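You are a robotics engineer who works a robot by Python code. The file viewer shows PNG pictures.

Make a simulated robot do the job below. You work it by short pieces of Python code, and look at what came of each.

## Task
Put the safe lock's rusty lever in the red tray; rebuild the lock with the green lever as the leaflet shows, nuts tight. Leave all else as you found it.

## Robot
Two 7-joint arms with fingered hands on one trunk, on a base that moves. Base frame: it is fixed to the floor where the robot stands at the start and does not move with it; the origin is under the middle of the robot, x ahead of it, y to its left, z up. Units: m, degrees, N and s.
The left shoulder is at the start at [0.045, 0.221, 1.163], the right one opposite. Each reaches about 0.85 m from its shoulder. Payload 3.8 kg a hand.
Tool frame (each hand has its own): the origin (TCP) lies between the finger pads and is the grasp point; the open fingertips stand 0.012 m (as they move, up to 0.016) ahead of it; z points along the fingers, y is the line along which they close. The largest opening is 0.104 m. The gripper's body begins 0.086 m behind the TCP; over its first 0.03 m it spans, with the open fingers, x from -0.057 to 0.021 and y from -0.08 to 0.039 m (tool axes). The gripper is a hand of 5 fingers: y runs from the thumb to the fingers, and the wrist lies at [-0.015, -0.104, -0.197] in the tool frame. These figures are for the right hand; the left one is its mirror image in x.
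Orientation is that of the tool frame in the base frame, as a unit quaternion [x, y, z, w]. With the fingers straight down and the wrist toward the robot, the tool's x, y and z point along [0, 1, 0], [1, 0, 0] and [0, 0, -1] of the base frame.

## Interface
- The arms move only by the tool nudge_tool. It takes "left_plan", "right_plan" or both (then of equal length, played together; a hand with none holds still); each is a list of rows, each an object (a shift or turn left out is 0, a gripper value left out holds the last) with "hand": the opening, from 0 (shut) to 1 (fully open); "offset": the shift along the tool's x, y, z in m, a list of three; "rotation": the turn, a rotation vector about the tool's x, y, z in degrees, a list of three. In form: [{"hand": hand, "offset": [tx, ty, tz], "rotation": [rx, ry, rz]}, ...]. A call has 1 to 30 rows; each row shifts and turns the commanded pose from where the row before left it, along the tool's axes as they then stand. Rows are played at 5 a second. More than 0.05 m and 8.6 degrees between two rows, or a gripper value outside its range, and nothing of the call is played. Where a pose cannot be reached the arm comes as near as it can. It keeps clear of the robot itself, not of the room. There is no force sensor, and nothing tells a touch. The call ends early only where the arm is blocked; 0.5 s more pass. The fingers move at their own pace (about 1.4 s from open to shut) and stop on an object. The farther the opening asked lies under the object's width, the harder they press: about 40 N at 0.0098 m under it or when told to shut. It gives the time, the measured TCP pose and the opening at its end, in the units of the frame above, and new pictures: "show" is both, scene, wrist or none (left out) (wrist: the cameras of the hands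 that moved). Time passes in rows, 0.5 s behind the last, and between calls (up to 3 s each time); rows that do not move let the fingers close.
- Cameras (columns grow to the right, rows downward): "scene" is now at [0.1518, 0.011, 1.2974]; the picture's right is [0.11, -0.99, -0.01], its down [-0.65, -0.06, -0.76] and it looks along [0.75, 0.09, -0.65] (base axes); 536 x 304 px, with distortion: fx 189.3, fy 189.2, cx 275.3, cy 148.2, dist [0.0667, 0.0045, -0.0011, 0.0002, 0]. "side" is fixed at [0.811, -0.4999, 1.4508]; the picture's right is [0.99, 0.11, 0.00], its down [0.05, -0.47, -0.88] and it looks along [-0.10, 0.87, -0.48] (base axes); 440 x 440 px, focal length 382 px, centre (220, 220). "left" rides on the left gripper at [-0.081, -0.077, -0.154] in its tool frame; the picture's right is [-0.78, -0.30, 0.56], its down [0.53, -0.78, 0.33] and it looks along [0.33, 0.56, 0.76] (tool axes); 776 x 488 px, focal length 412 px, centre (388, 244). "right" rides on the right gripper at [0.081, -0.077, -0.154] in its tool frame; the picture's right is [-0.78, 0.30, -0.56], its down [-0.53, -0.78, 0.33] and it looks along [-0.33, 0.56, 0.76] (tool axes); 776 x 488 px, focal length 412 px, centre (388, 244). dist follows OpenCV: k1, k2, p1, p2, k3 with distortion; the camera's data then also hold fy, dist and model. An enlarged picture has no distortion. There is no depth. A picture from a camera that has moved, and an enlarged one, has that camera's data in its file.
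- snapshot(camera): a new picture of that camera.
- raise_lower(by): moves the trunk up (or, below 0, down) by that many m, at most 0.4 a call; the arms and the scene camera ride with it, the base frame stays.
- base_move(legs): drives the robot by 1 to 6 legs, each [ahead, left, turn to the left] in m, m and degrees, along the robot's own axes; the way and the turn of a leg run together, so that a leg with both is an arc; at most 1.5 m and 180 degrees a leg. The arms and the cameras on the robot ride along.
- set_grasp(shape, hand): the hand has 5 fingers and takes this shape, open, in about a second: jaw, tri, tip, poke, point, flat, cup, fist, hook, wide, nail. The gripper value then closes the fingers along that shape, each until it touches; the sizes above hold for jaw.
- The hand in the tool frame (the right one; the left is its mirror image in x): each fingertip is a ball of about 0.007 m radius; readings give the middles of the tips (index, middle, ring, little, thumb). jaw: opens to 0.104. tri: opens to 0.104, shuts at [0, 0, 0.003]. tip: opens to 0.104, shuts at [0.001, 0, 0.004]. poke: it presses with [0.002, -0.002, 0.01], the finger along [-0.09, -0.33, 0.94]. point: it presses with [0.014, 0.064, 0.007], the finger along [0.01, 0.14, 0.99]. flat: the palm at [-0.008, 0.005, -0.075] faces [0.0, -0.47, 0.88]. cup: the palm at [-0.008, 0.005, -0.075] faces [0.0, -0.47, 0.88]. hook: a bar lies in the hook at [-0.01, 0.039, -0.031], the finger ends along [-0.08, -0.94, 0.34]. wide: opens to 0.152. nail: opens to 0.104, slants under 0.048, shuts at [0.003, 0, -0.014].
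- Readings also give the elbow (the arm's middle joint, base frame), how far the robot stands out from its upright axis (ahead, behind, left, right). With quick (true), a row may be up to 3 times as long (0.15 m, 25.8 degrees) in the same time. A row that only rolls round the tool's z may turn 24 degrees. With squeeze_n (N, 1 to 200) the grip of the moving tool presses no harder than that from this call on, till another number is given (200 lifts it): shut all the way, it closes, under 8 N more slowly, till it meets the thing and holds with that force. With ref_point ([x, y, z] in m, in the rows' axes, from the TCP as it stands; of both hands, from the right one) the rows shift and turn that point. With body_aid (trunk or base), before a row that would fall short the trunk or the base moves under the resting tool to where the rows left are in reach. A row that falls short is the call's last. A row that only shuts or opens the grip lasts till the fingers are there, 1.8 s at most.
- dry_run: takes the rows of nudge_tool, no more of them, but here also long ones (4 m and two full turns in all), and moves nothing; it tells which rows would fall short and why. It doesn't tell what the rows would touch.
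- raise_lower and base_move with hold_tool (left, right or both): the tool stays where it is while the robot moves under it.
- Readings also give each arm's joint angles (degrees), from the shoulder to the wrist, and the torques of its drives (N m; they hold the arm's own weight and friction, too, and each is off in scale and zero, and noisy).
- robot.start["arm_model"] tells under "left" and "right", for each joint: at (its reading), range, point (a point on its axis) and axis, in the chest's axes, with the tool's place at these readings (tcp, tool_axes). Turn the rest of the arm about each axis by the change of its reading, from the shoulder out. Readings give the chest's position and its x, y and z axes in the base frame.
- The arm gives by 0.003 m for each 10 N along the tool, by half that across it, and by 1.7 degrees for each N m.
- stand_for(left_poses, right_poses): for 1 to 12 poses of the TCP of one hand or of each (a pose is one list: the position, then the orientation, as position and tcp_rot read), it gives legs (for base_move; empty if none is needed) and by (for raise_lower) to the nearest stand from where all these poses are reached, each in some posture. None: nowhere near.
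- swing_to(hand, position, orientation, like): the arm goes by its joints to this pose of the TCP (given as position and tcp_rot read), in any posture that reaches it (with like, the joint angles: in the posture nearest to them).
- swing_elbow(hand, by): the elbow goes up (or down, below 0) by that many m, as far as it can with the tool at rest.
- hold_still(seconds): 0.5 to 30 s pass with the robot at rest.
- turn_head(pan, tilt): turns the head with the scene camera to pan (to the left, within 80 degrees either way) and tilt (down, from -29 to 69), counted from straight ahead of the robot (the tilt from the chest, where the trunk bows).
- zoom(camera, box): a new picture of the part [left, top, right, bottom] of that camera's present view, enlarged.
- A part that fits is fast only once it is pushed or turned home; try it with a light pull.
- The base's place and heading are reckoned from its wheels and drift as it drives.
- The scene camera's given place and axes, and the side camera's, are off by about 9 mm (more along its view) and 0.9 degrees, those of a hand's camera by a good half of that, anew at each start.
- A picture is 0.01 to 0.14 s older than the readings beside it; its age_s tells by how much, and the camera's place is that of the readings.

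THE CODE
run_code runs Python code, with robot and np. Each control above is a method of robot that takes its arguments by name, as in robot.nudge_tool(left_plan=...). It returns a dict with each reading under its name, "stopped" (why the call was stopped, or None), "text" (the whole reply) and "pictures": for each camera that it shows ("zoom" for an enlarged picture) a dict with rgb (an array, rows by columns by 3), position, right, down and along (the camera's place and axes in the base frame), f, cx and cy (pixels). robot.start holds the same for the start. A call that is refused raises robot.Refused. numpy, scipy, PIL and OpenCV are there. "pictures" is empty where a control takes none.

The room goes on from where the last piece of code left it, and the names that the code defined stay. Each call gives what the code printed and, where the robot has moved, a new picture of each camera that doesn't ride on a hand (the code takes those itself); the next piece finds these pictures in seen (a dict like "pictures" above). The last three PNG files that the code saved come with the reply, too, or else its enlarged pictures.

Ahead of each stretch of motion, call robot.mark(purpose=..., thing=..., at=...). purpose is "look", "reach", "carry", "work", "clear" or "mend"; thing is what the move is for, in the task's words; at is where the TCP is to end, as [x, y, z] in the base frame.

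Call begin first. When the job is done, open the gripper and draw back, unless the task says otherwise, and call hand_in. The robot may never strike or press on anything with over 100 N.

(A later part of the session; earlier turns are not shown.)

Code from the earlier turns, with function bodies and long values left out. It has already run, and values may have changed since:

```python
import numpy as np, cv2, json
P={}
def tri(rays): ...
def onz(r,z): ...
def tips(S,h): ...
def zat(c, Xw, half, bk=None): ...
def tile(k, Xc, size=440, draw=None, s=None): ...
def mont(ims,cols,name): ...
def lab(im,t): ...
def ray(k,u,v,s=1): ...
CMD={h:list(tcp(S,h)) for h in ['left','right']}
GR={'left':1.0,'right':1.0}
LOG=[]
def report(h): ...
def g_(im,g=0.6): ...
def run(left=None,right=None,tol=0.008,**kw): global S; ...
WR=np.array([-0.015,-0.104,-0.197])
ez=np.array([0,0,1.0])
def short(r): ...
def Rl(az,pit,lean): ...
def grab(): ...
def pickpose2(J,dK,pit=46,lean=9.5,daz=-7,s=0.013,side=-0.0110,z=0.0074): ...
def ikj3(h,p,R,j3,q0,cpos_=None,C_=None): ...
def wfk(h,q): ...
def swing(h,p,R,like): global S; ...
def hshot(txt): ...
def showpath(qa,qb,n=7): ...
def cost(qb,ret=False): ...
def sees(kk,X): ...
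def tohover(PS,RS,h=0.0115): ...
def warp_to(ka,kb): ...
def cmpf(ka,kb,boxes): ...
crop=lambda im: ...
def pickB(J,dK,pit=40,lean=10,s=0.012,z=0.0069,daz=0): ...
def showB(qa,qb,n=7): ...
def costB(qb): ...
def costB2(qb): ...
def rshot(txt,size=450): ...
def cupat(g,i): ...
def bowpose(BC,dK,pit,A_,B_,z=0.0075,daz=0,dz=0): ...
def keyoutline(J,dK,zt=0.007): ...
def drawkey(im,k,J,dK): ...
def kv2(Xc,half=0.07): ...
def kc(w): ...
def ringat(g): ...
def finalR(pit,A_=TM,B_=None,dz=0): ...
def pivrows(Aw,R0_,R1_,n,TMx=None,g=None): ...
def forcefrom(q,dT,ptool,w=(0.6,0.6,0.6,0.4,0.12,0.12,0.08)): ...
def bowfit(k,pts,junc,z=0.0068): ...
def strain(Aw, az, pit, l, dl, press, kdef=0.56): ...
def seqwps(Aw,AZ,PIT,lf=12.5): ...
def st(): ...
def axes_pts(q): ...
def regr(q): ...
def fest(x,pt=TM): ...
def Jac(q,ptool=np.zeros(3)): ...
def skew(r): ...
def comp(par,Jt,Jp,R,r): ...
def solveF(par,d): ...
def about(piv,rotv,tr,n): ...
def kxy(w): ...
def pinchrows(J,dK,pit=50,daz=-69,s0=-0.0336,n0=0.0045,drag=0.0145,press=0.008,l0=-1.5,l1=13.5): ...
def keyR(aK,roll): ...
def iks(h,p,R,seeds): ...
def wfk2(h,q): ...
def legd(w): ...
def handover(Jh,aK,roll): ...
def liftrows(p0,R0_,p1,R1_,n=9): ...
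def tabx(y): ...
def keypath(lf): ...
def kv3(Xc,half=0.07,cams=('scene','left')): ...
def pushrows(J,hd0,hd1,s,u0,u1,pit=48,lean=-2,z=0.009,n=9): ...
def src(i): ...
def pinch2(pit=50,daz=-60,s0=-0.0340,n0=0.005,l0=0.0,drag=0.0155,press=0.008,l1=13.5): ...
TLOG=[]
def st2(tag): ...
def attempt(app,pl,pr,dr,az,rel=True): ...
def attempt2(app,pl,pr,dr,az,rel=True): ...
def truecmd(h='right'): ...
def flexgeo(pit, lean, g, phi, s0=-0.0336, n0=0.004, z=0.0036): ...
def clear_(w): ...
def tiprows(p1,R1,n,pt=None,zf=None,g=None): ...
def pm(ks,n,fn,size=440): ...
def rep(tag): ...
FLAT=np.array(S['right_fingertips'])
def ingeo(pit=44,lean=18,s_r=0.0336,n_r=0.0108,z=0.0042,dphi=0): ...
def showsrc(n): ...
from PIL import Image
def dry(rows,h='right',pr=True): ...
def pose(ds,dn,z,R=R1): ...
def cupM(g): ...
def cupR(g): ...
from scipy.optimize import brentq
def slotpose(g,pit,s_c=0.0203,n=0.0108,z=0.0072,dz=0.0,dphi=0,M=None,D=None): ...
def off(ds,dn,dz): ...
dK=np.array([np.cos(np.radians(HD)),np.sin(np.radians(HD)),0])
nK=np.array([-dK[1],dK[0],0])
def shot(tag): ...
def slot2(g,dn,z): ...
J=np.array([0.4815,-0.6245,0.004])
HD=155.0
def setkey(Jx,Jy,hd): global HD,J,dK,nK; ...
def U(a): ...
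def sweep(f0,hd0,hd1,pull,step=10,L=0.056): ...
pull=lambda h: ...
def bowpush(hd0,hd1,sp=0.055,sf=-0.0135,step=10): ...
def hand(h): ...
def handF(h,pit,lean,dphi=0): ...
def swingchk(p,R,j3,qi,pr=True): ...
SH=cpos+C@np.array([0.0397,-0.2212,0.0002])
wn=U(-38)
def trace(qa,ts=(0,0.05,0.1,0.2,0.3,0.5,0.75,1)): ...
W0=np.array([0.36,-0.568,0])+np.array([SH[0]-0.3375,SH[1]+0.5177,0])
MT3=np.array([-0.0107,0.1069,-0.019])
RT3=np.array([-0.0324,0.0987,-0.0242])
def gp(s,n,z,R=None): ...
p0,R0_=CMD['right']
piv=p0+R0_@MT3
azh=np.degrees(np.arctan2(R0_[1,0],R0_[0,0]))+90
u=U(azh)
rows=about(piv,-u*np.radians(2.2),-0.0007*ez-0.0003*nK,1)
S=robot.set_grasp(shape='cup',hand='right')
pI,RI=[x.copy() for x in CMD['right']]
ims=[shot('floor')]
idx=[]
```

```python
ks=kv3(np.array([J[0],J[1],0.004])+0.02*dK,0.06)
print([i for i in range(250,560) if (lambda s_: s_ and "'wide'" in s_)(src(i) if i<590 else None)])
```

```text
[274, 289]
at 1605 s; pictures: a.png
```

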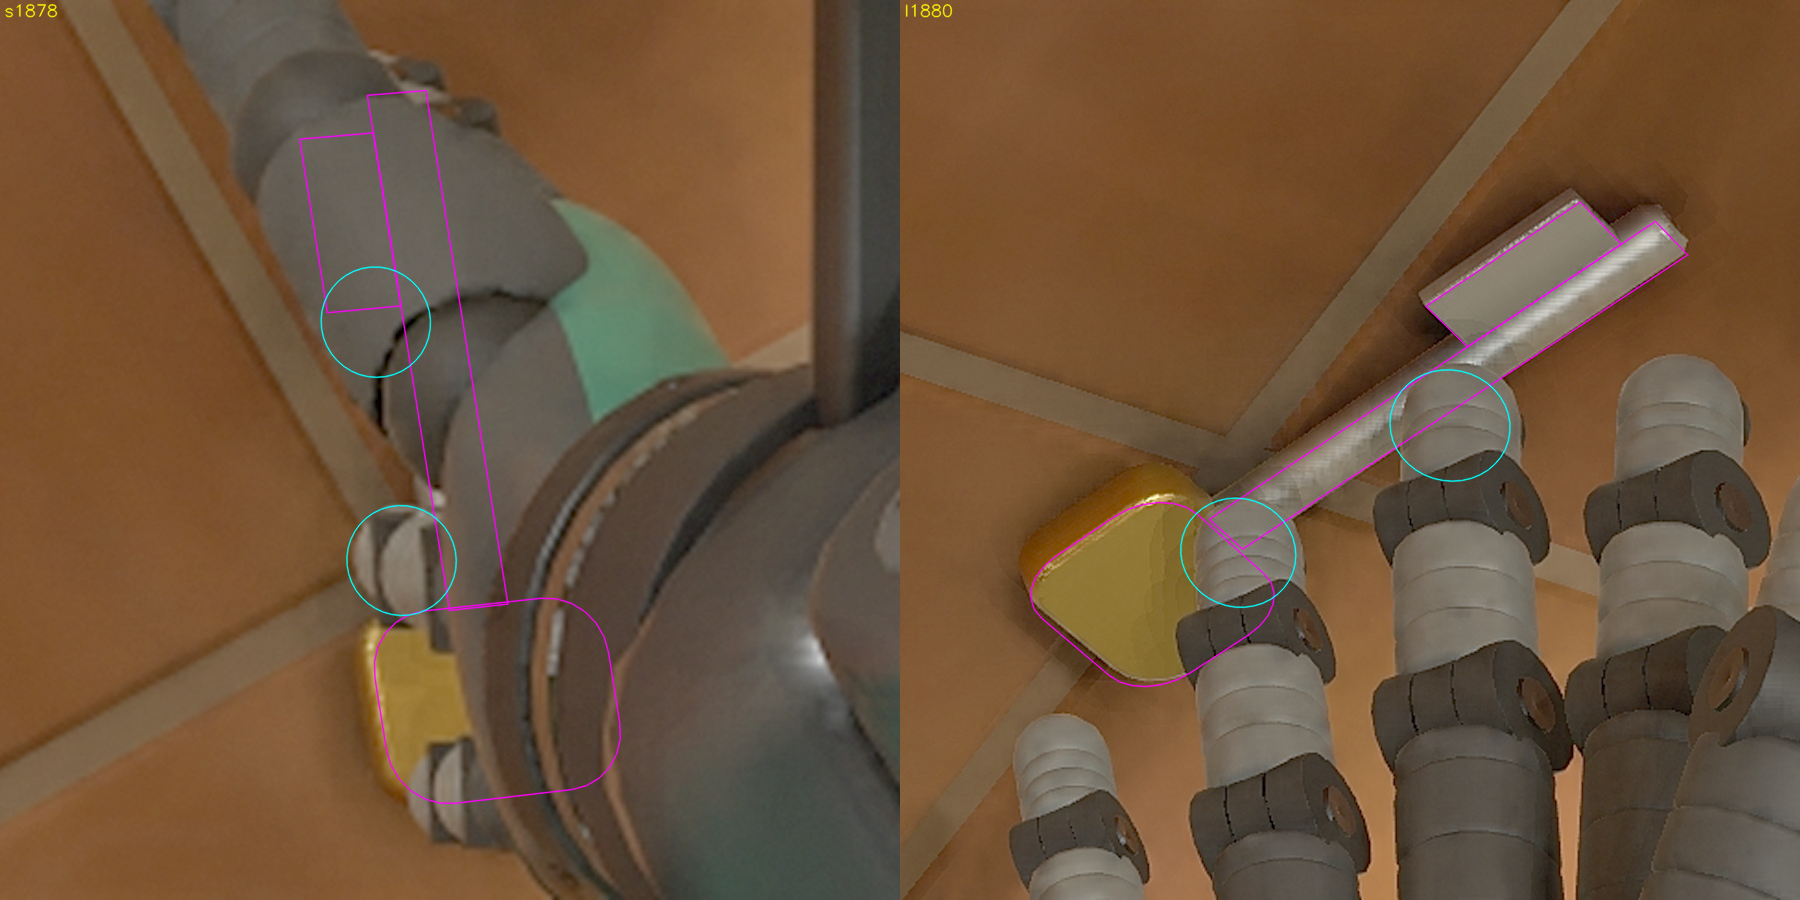

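```python
print(S['time'])
setkey(*(J+0.0008*nK)[:2],-18.2)
DF=RT3-MT3
RG=handF(HD,48,17.3,0); print(np.round(RG@DF,4))
rows=[gp(0.0324,0.0125,0.018),gp(0.0322,0.013,0.013),gp(0.0322,0.013,0.0098),gp(0.0322,0.0125,0.0084),gp(0.0324,0.0112,0.0079),gp(0.0325,0.0100,0.0076)]
print(kc(rows[-1][0]+RG@RT3),short(dry(rows,pr=False)),np.linalg.norm(rows[-1][0]+RG@WR-SH))
robot.mark(purpose='mend',thing='key',at=[float(a) for a in rows[-1][0]])
S=robot.set_grasp(shape='flat',hand='right')
run(right=rows); T=st2('in8'); print(fest(LOG[-1],MT3)[1])
ks=kv3(np.array([J[0],J[1],0.004])+0.02*dK,0.06)
```

```text
1604.9
[-0.0224  0.0074  0.0027]
(8.9, 10.0, 10.3) OK 0.6088865376524135
right t=1607.5 cmd=[ 0.4748 -0.5781  0.0745] err_mm=[-0.4 -1.1 -1.5] err_deg=[-0.35  0.1  -0.11] w=0.0958 q=[16.0, 6.2, 8.8, 35.9, 80.9, -13.9, 26.2] tq=[0.55, 3.65, 2.24, 1.55, -0.23, 0.63, 0.1] stopped=None
in8 tool mid [-0.0114, 0.1053, -0.0177] ring [-0.0329, 0.0984, -0.0238] sp 23.4 | mid (31.4, 10.4, 6.7) ring (8.2, 8.9, 9.1) | lean 17.3 pitch 47.6
[-3.6  3.7 17.2]
at 1608 s; pictures: scene, side, a.png
```

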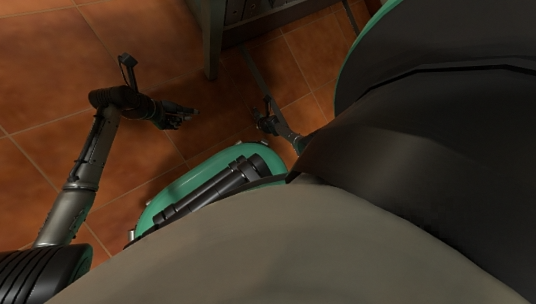

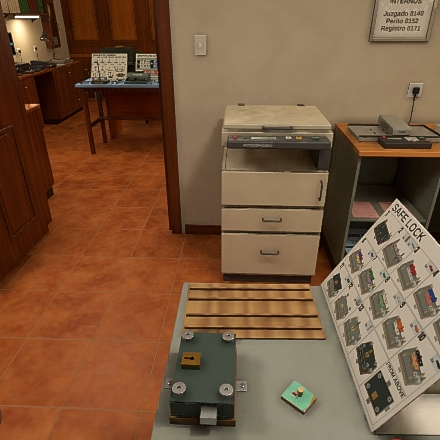

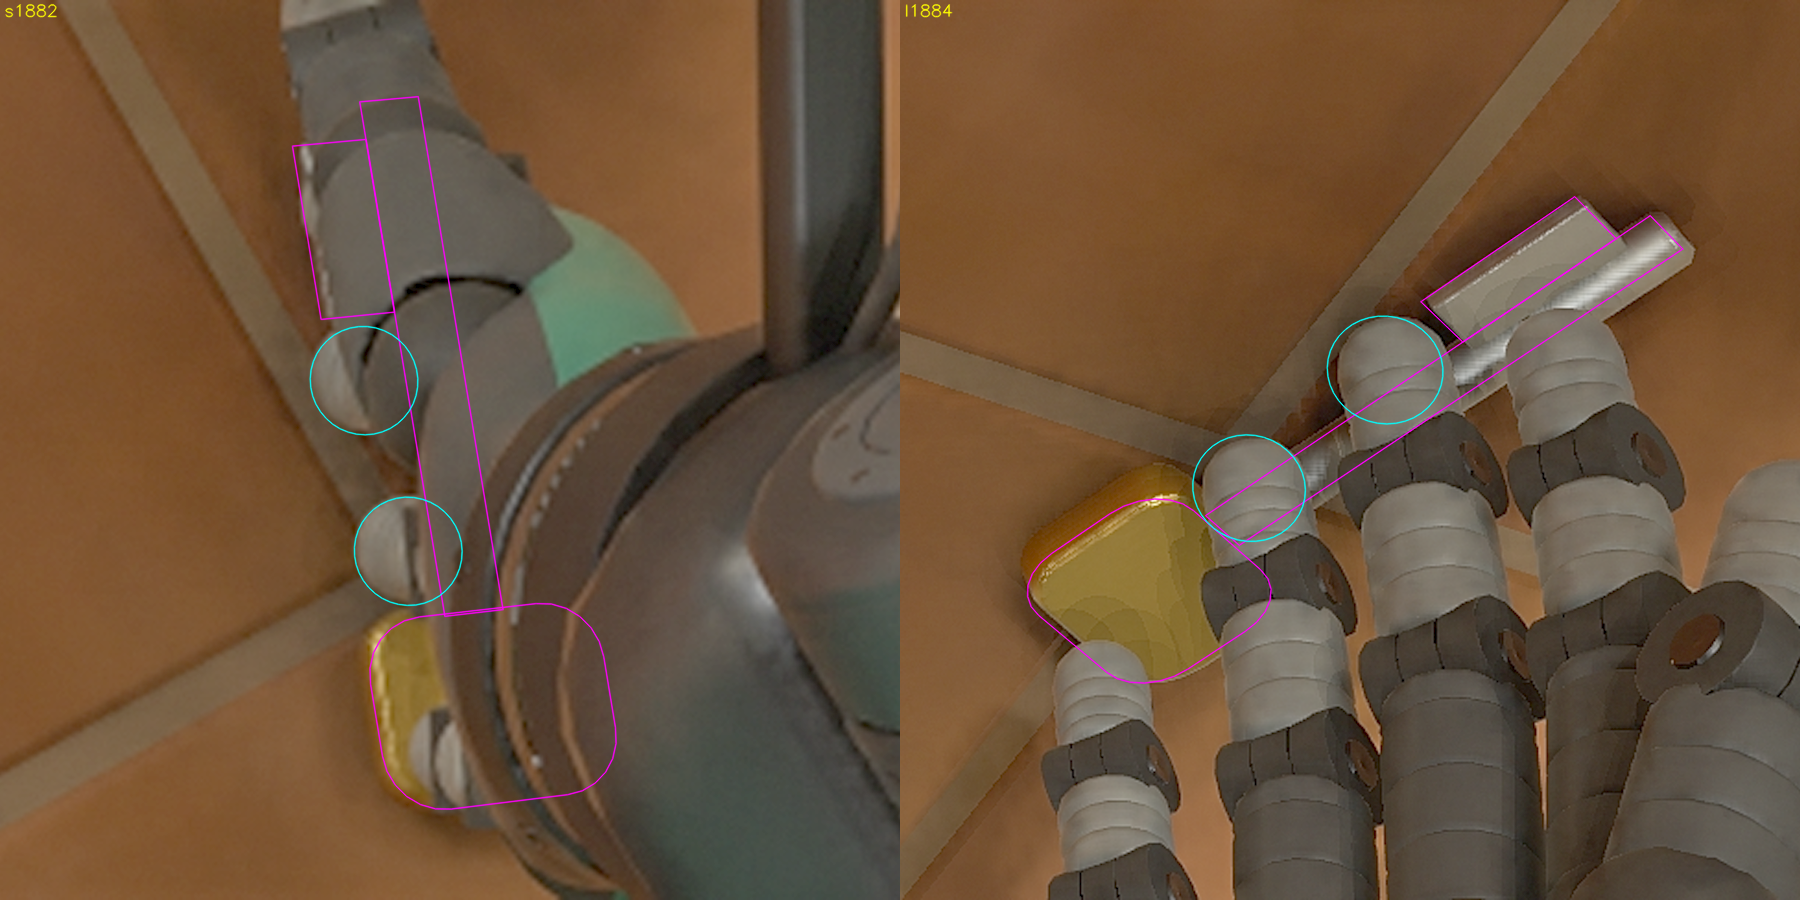

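```python
S=robot.set_grasp(shape='cup',hand='right'); GR['right']=1.0
report('right'); T=st2('cup3'); print(fest(LOG[-1],MT3)[1])
assert np.linalg.norm(LOG[-1][4])<1.6
Xc=np.array([J[0],J[1],0.012])+0.02*dK-0.005*nK
def shot(tag,half=0.045):
    kk=zat('left',Xc,half); im=np.ascontiguousarray(g_(tile(kk,None,600),0.55)); lab(im,kk); cv2.putText(im,tag,(5,590),0,0.7,(255,255,0),2); return im
ims=[shot('cup')]
S=robot.hold_still(seconds=1.5); report('right'); T=st2('wait'); ims.append(shot('wait'))
mont(ims,2,'a.png')
```

```text
right t=1608.4 cmd=[ 0.4748 -0.5781  0.0745] err_mm=[-0.5  0.6 -4.1] err_deg=[-1.17  0.35 -0.3 ] w=0.0569 q=[16.2, 6.0, 8.1, 35.7, 79.2, -12.7, 28.3] tq=[-0.16, 6.42, 2.54, 1.04, -0.33, 1.28, 0.14] stopped=None
cup3 tool mid [-0.0102, 0.1048, -0.0181] ring [-0.0361, 0.1002, -0.0269] sp 27.7 | mid (31.5, 11.0, 6.4) ring (4.3, 5.9, 7.6) | lean 17.3 pitch 46.7
[-3.4  6.9 19. ]
right t=1609.9 cmd=[ 0.4748 -0.5781  0.0745] err_mm=[-1.  -0.3 -1.2] err_deg=[ 0.02  0.16 -0.  ] w=0.0598 q=[16.1, 6.2, 9.0, 35.9, 81.3, -14.3, 25.8] tq=[0.13, 3.61, 1.59, 2.79, -0.13, 0.26, 0.08] stopped=None
wait tool mid [-0.0113, 0.1114, -0.0257] ring [-0.0367, 0.1019, -0.0276] sp 27.2 | mid (31.1, 1.3, 7.3) ring (4.1, 4.4, 7.8) | lean 17.1 pitch 48.0
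at 1610 s; pictures: scene, side, a.png
```

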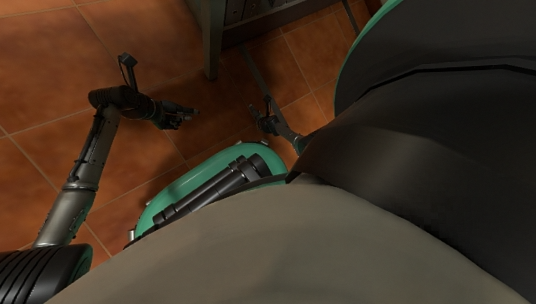

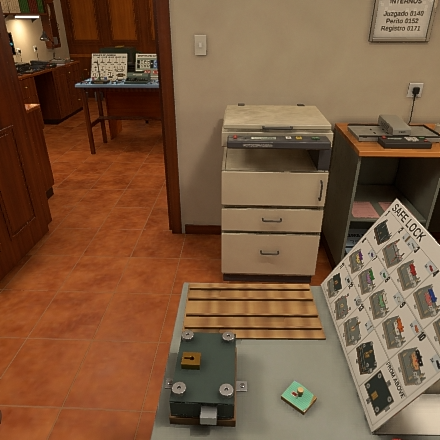

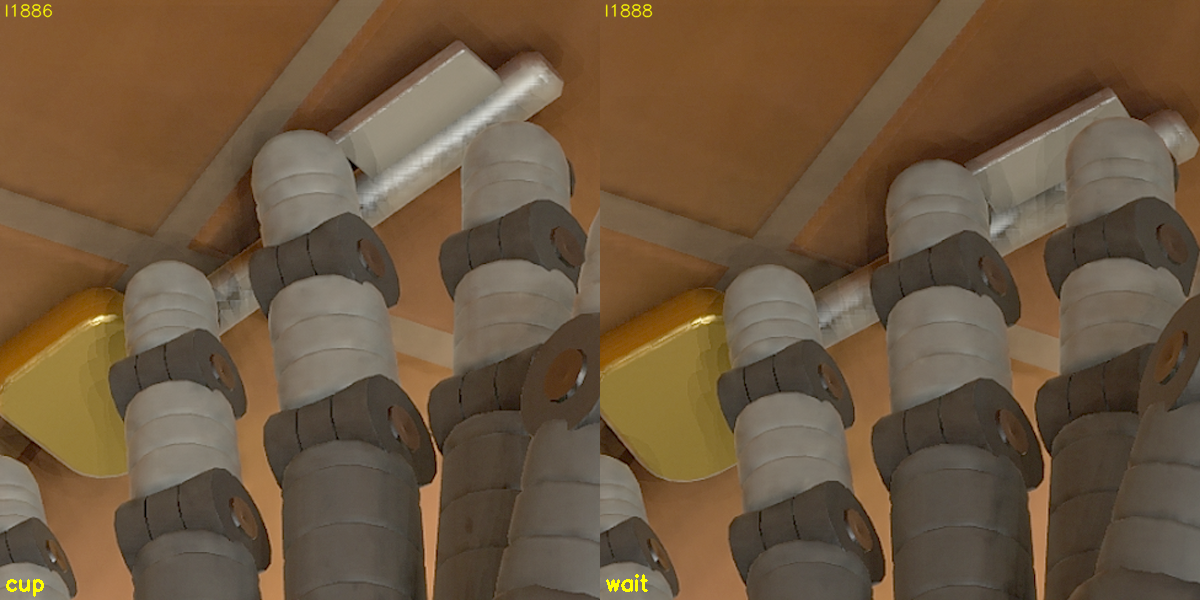

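```python
pI,RI=[x.copy() for x in CMD['right']]
robot.mark(purpose='mend',thing='key',at=[float(a) for a in pI+0.012*ez])
Xc=Xc-0.004*nK+0.004*dK
ims=[shot('floor',0.055)]
run(right=[(pI+ez*d,RI,None) for d in (0.001,0.003,0.006)]); st2('lift6'); ims.append(shot('t=%.1f'%S['time'],0.055))
mont(ims,2,'a.png')
```

```text
right t=1611.2 cmd=[ 0.4748 -0.5781  0.0805] err_mm=[ 0.6 -0.7 -0.9] err_deg=[ 0.03  0.1  -0.15] w=0.0593 q=[13.5, 6.9, 6.8, 40.7, 74.0, -14.0, 35.9] tq=[-0.03, 3.22, 1.99, 2.85, 0.01, 0.28, -0.03] stopped=None
lift6 tool mid [-0.0093, 0.1105, -0.025] ring [-0.0382, 0.1009, -0.0276] sp 30.6 | mid (34.3, 2.7, 14.4) ring (3.9, 5.2, 14.3) | lean 17.2 pitch 48.0
at 1611 s; pictures: scene, side, a.png
```

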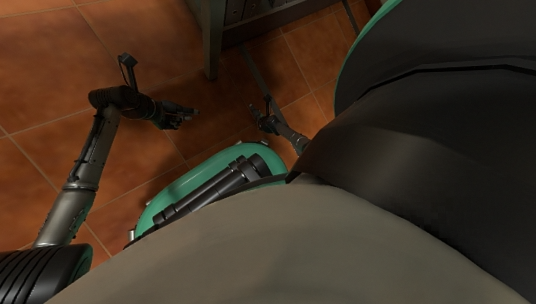

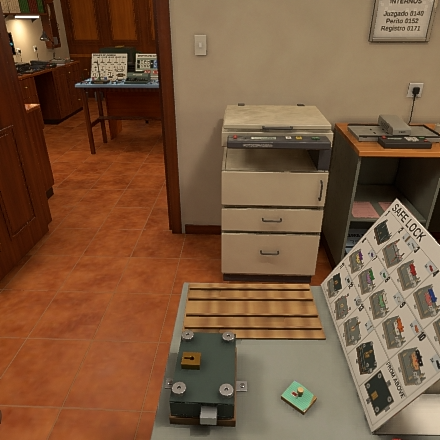

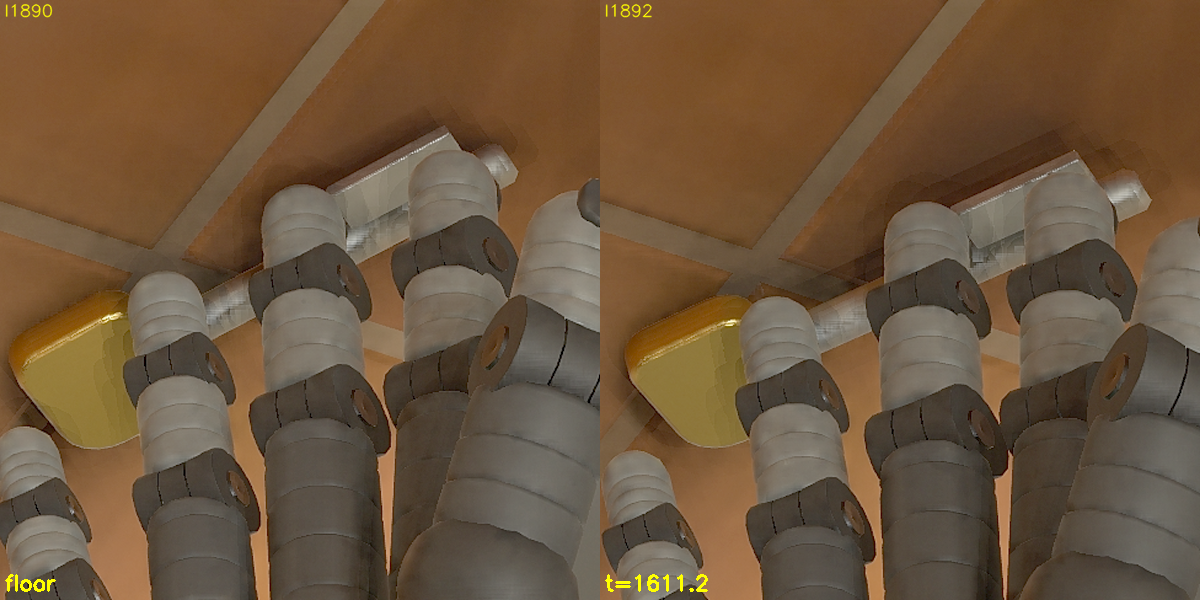

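```python
T=tips(S,'right'); ims=[]
for c,X_,hf in (('left',T[1]+0.008*dK,0.028),('left',T[2]-0.006*dK,0.028),('scene',(T[1]+T[2])/2,0.06),('right',(T[1]+T[2])/2,0.06)):
    kk=zat(c,X_,hf); im=np.ascontiguousarray(g_(tile(kk,None,800),0.55)); lab(im,kk); ims.append(im)
mont(ims,2,'a.png')
kk=zat('left',np.array([0.45,-0.785,0.0]),0.05); im=np.ascontiguousarray(g_(tile(kk,None,800),0.6)); lab(im,kk); Image.fromarray(im.astype(np.uint8)).save('b.png')
```

```text
at 1615 s; pictures: a.png, b.png
```

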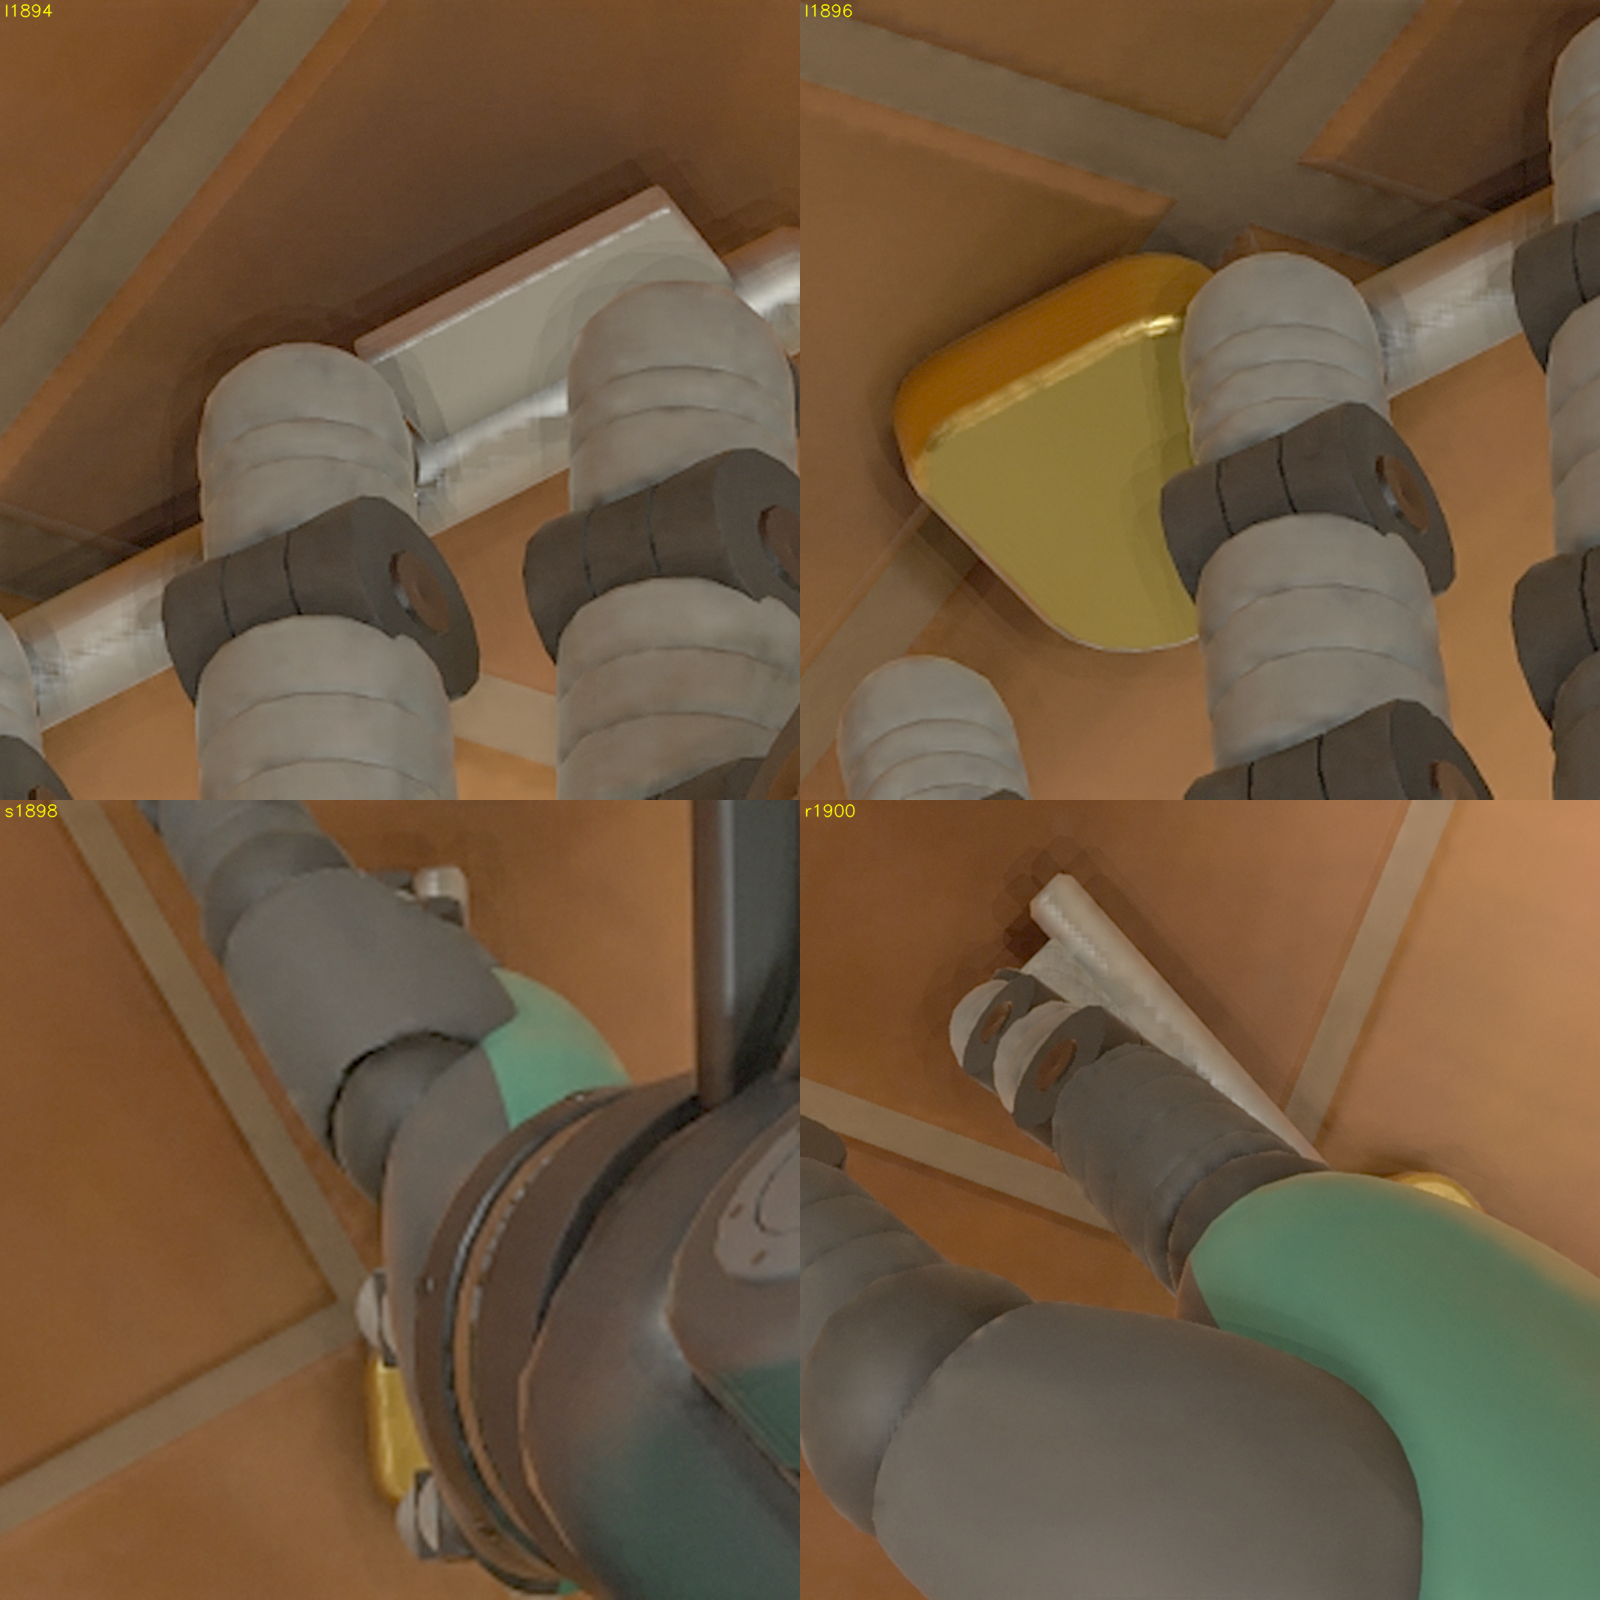

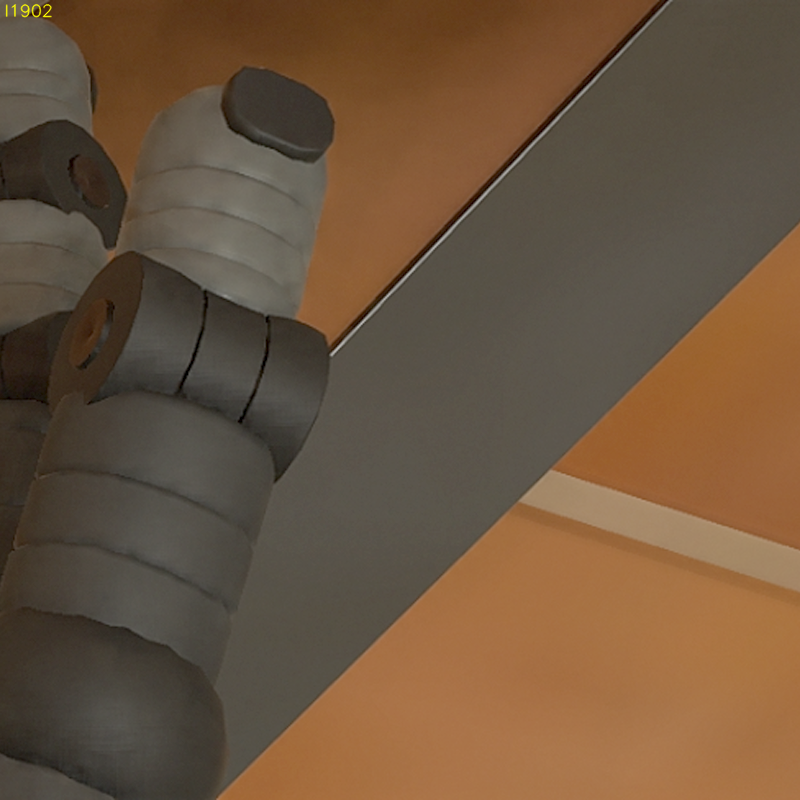

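```python
Xc2=T[1]+0.015*dK-0.01*nK
kl=zat('left',Xc2,0.07); im=np.ascontiguousarray(g_(tile(kl,None,1000),0.55)); lab(im,kl); drawkey(im,kl,J,dK)
Image.fromarray(im.astype(np.uint8)).save('a.png')
x,e=tri([ray('s1898',441,70),ray('r1900',1054-800,890-800)]); print('tip',x,kc(x),e)
print(kc(onz(ray('s1898',441,70),0.004)),kc(onz(ray('r1900',254,90),0.004)))
print(P[kl]['position'] if 'position' in P[kl] else '')
```

```text
tip [ 0.4884 -0.6962  0.0132] (66.8, -13.1, 13.2) [0.0013775677646648517, 0.0013775677646648136]
(69.7, -14.9, 4.0) (66.7, -16.0, 4.0)
[ 0.6593 -0.3297  0.3871]
at 1615 s; pictures: a.png
```

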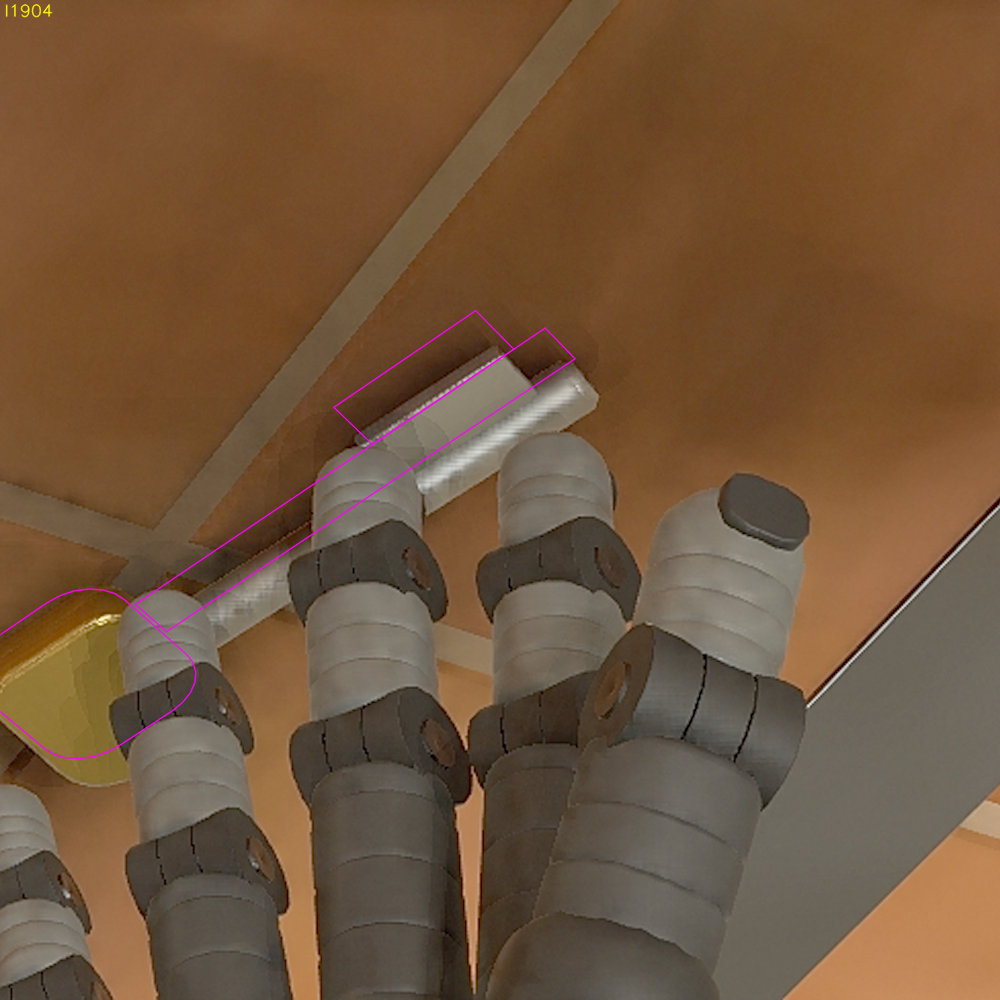

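```python
S=robot.hold_still(seconds=0.5); st2('rest')
fl_=[x[3] for x in TLOG if x[0] in ('flat','after drive','hover','sw1','swung','bowed','hov5','in7','in8','lean','sw')]
cu_=[x[3] for x in TLOG if x[0] in ('up','rel','cup2','cup3','wait','lift6','rest')]
IF=np.unique(np.array([x[0] for x in fl_]),axis=0); print(IF); IC=np.unique(np.array([x[0] for x in cu_ if x[0][1]>0.09]),axis=0); print(IC)
IF=IF.mean(0); IC=IC.mean(0); MF=np.array([-0.0105,0.106,-0.019]); MC=np.array([-0.0093,0.11,-0.0244])
print('flat',IF-MF,np.linalg.norm(IF-MF),'cup',IC-MC,np.linalg.norm(IC-MC))
for pit in (42,48):
    for D in (IF-MF,IC-MC):
        lean=brentq(lambda l:(Rl(0,pit,l)@D)[2],-40,0); v=Rl(0,pit,lean)@D; print(pit,round(lean,1),np.round(v,4),round(np.degrees(np.arctan2(v[1],v[0])),1))
ks=kv3(np.array([J[0],J[1],0.004])+0.02*dK-0.008*nK,0.06)
```

```text
rest tool mid [-0.0085, 0.1069, -0.0202] ring [-0.0416, 0.098, -0.0249] sp 34.6 | mid (35.1, 8.3, 14.3) ring (0.5, 8.3, 13.9) | lean 17.2 pitch 47.7
[[ 0.0103  0.0931 -0.0204]
 [ 0.0112  0.0962 -0.0239]
 [ 0.0113  0.0927 -0.0213]
 [ 0.0119  0.0941 -0.0212]
 [ 0.0123  0.096  -0.0239]
 [ 0.0124  0.096  -0.0247]
 [ 0.013   0.0948 -0.0229]
 [ 0.0191  0.0961 -0.0243]]
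[[ 0.0189  0.0992 -0.029 ]
 [ 0.0191  0.0961 -0.0243]
 [ 0.0199  0.0996 -0.0271]
 [ 0.0203  0.0989 -0.0282]]
flat [ 0.0232 -0.0111 -0.0038] 0.026001084712949957 cup [ 0.0288 -0.0116 -0.0027] 0.03119755599401979
42 -23.9 [ 0.0057 -0.0254 -0.    ] -77.3
42 -18.7 [ 0.0067 -0.0305 -0.    ] -77.5
48 -25.0 [ 0.0046 -0.0256 -0.    ] -79.8
48 -19.9 [ 0.0057 -0.0307 -0.    ] -79.5
at 1616 s; pictures: scene, side, a.png
```

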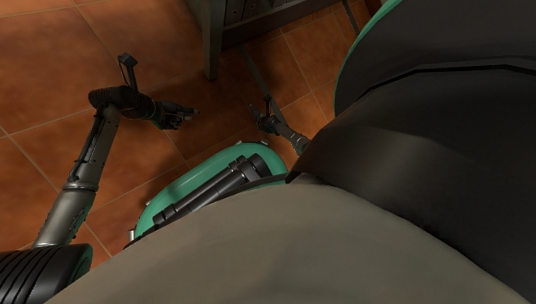

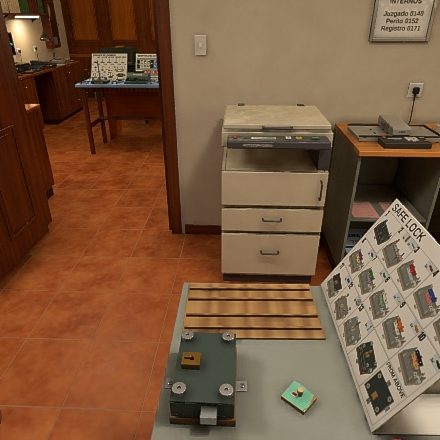

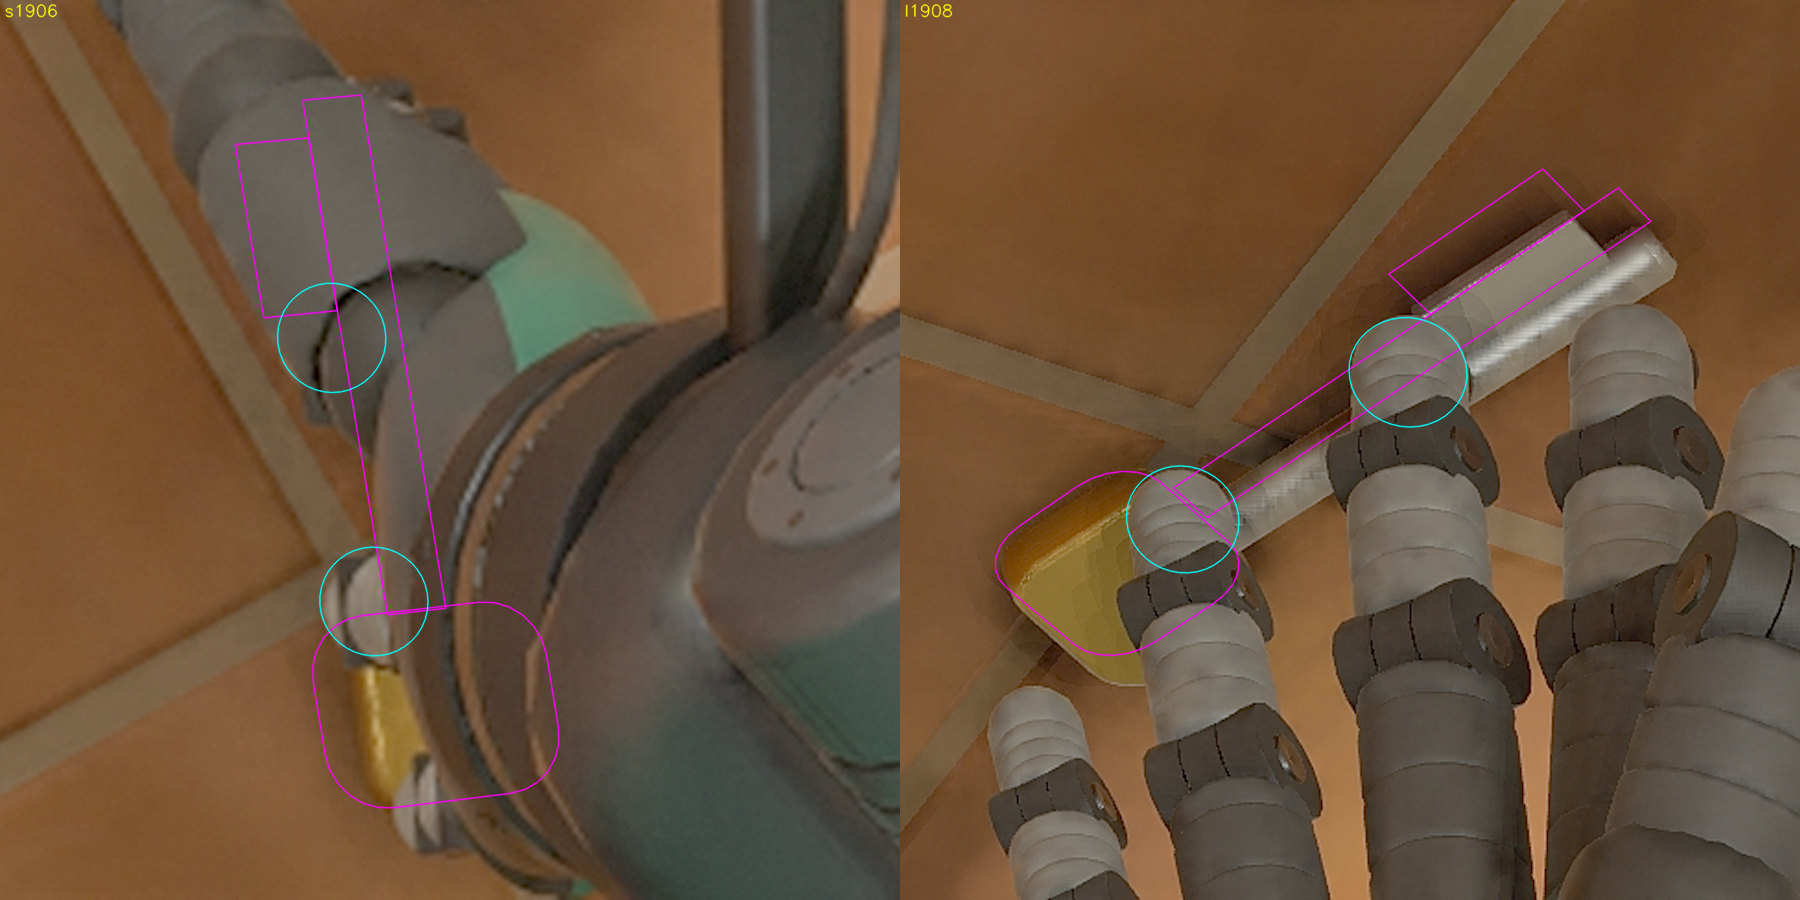

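```python
tp=onz(ray('l1908',1662-900,250),0.004); print(kc(tp))
setkey(*(J-0.002*dK-0.0065*nK)[:2],-19.8); print(J,kc(tp))
def shankpush(hd0,hd1,sf=0.055,sp=-0.014,step=9):
    piv=J+sp*dK; n=int(np.ceil(abs(hd1-hd0)/step)); out=[]
    for h in np.linspace(hd0,hd1,n+1):
        f=piv+(sf-sp)*U(h)-0.0103*U(h+90); f[2]=0.0092; out.append((h,f))
    return out
sp_=shankpush(HD,70)
def hand(h): return Rl(np.interp(h,[-20,70],[88,105]),49,np.interp(h,[-20,10,35],[10,5,0]))
p0,R0_=CMD['right']; R=hand(HD); f=sp_[0][1]
r1=[(p0+0.004*ez,R0_,None),(p0+0.01*ez,R0_,None)]
sv=CMD['right']; CMD['right']=[r1[-1][0],r1[-1][1]]; r2=tiprows(f-0.005*nK+0.012*ez-R@MT3,R,4,pt=MT3); CMD['right']=sv
r3=[(f-0.005*nK+0.005*ez-R@MT3,R,None),(f-0.004*nK+0.0008*ez-R@MT3,R,None)]
r4=[(f-hand(h)@MT3,hand(h),None) for h,f in sp_]
print(short(dry(r1+r2+r3+r4,pr=False)))
q=np.array(S['right_joint angles'])
for (h,f),r in list(zip(sp_,r4))[::2]:
    q,e=ikj3('right',r[0],r[1],7,q); w=r[0]+r[1]@WR; print(round(h),np.round(f,3),round(np.linalg.norm(w-SH),4),np.round(q),int((w-W0)@wn*1000),int((r[0]+r[1]@FLAT[3]-W0)@wn*1000))
```

```text
(67.0, -9.4, 4.0)
[ 0.4251 -0.6684  0.004 ] (69.1, -1.0, 4.0)
OK
-20 [ 0.473 -0.697  0.009] 0.6142 [ 22.  13.   7.  31.  68. -27.  32.] 113 112
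-2 [ 0.481 -0.676  0.009] 0.6117 [ 23.  12.   7.  33.  55. -30.  41.] 119 107
16 [ 0.481 -0.654  0.009] 0.6093 [ 23.  10.   7.  35.  44. -34.  49.] 119 97
34 [ 0.475 -0.634  0.009] 0.6075 [ 24.   8.   7.  37.  35. -37.  54.] 114 82
52 [ 0.462 -0.616  0.009] 0.6027 [ 21.   6.   7.  40.  31. -38.  54.] 94 63
70 [ 0.445 -0.602  0.009] 0.5979 [ 18.   4.   7.  44.  28. -38.  53.] 72 43
at 1616 s; pictures: scene, side
```

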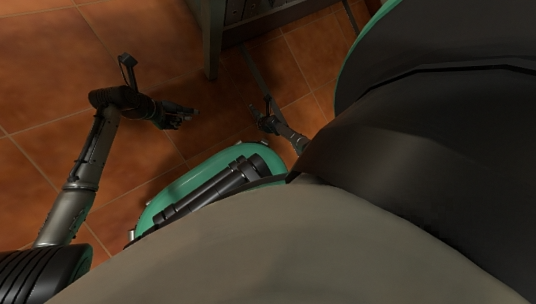

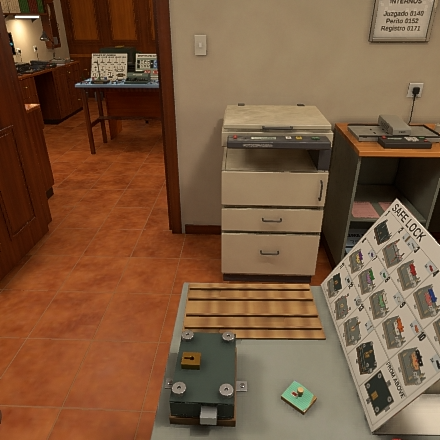

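```python
setkey(J[0],J[1],-20.5)
sp_=shankpush(HD,70)
for h,f in sp_: f[2]=0.009
def hand(h): return Rl(np.interp(h,[-20,70],[88,108]),49,np.interp(h,[-20,10,35],[10,5,0]))
p0,R0_=CMD['right']; R=hand(HD); f=sp_[0][1]
r1=[(p0+0.004*ez,R0_,None),(p0+0.008*ez,R0_,None)]
sv=CMD['right']; CMD['right']=[r1[-1][0],r1[-1][1]]; r2=tiprows(f-0.005*nK+0.011*ez-R@MC,R,4,pt=MC); CMD['right']=sv
r3=[(f-0.005*nK+0.005*ez-R@MC,R,None),(f-0.004*nK+0.001*ez-R@MC,R,None)]
r4=[(f-hand(h)@MC,hand(h),None) for h,f in sp_]
assert short(dry(r1+r2+r3+r4,pr=False))=='OK'
robot.mark(purpose='mend',thing='key',at=[float(a) for a in r4[-1][0]])
run(right=r1+r2+r3+r4); st2('push1')
h,f=sp_[-1]; Jp=f-0.055*U(h)+0.0103*U(h+90); setkey(Jp[0],Jp[1],h)
ks=kv3(np.array([J[0],J[1],0.004])+0.02*dK,0.07)
```

```text
right t=1620.1 cmd=[ 0.4261 -0.5131  0.076 ] err_mm=[ 0.9 -0.2  0.1] err_deg=[ 0.09 -0.05  0.19] w=0.0598 q=[18.3, 12.2, -13.7, 43.8, 39.4, -33.6, 61.4] tq=[1.21, 2.82, 1.81, 2.58, 0.05, -0.11, 0.02] stopped=None
push1 tool mid [-0.0096, 0.1082, -0.0209] ring [-0.0382, 0.1004, -0.0282] sp 30.5 | mid (-5.8, 72.3, 8.0) ring (-27.9, 54.1, 18.7) | lean 0.1 pitch 49.1
at 1620 s; pictures: scene, side, a.png
```

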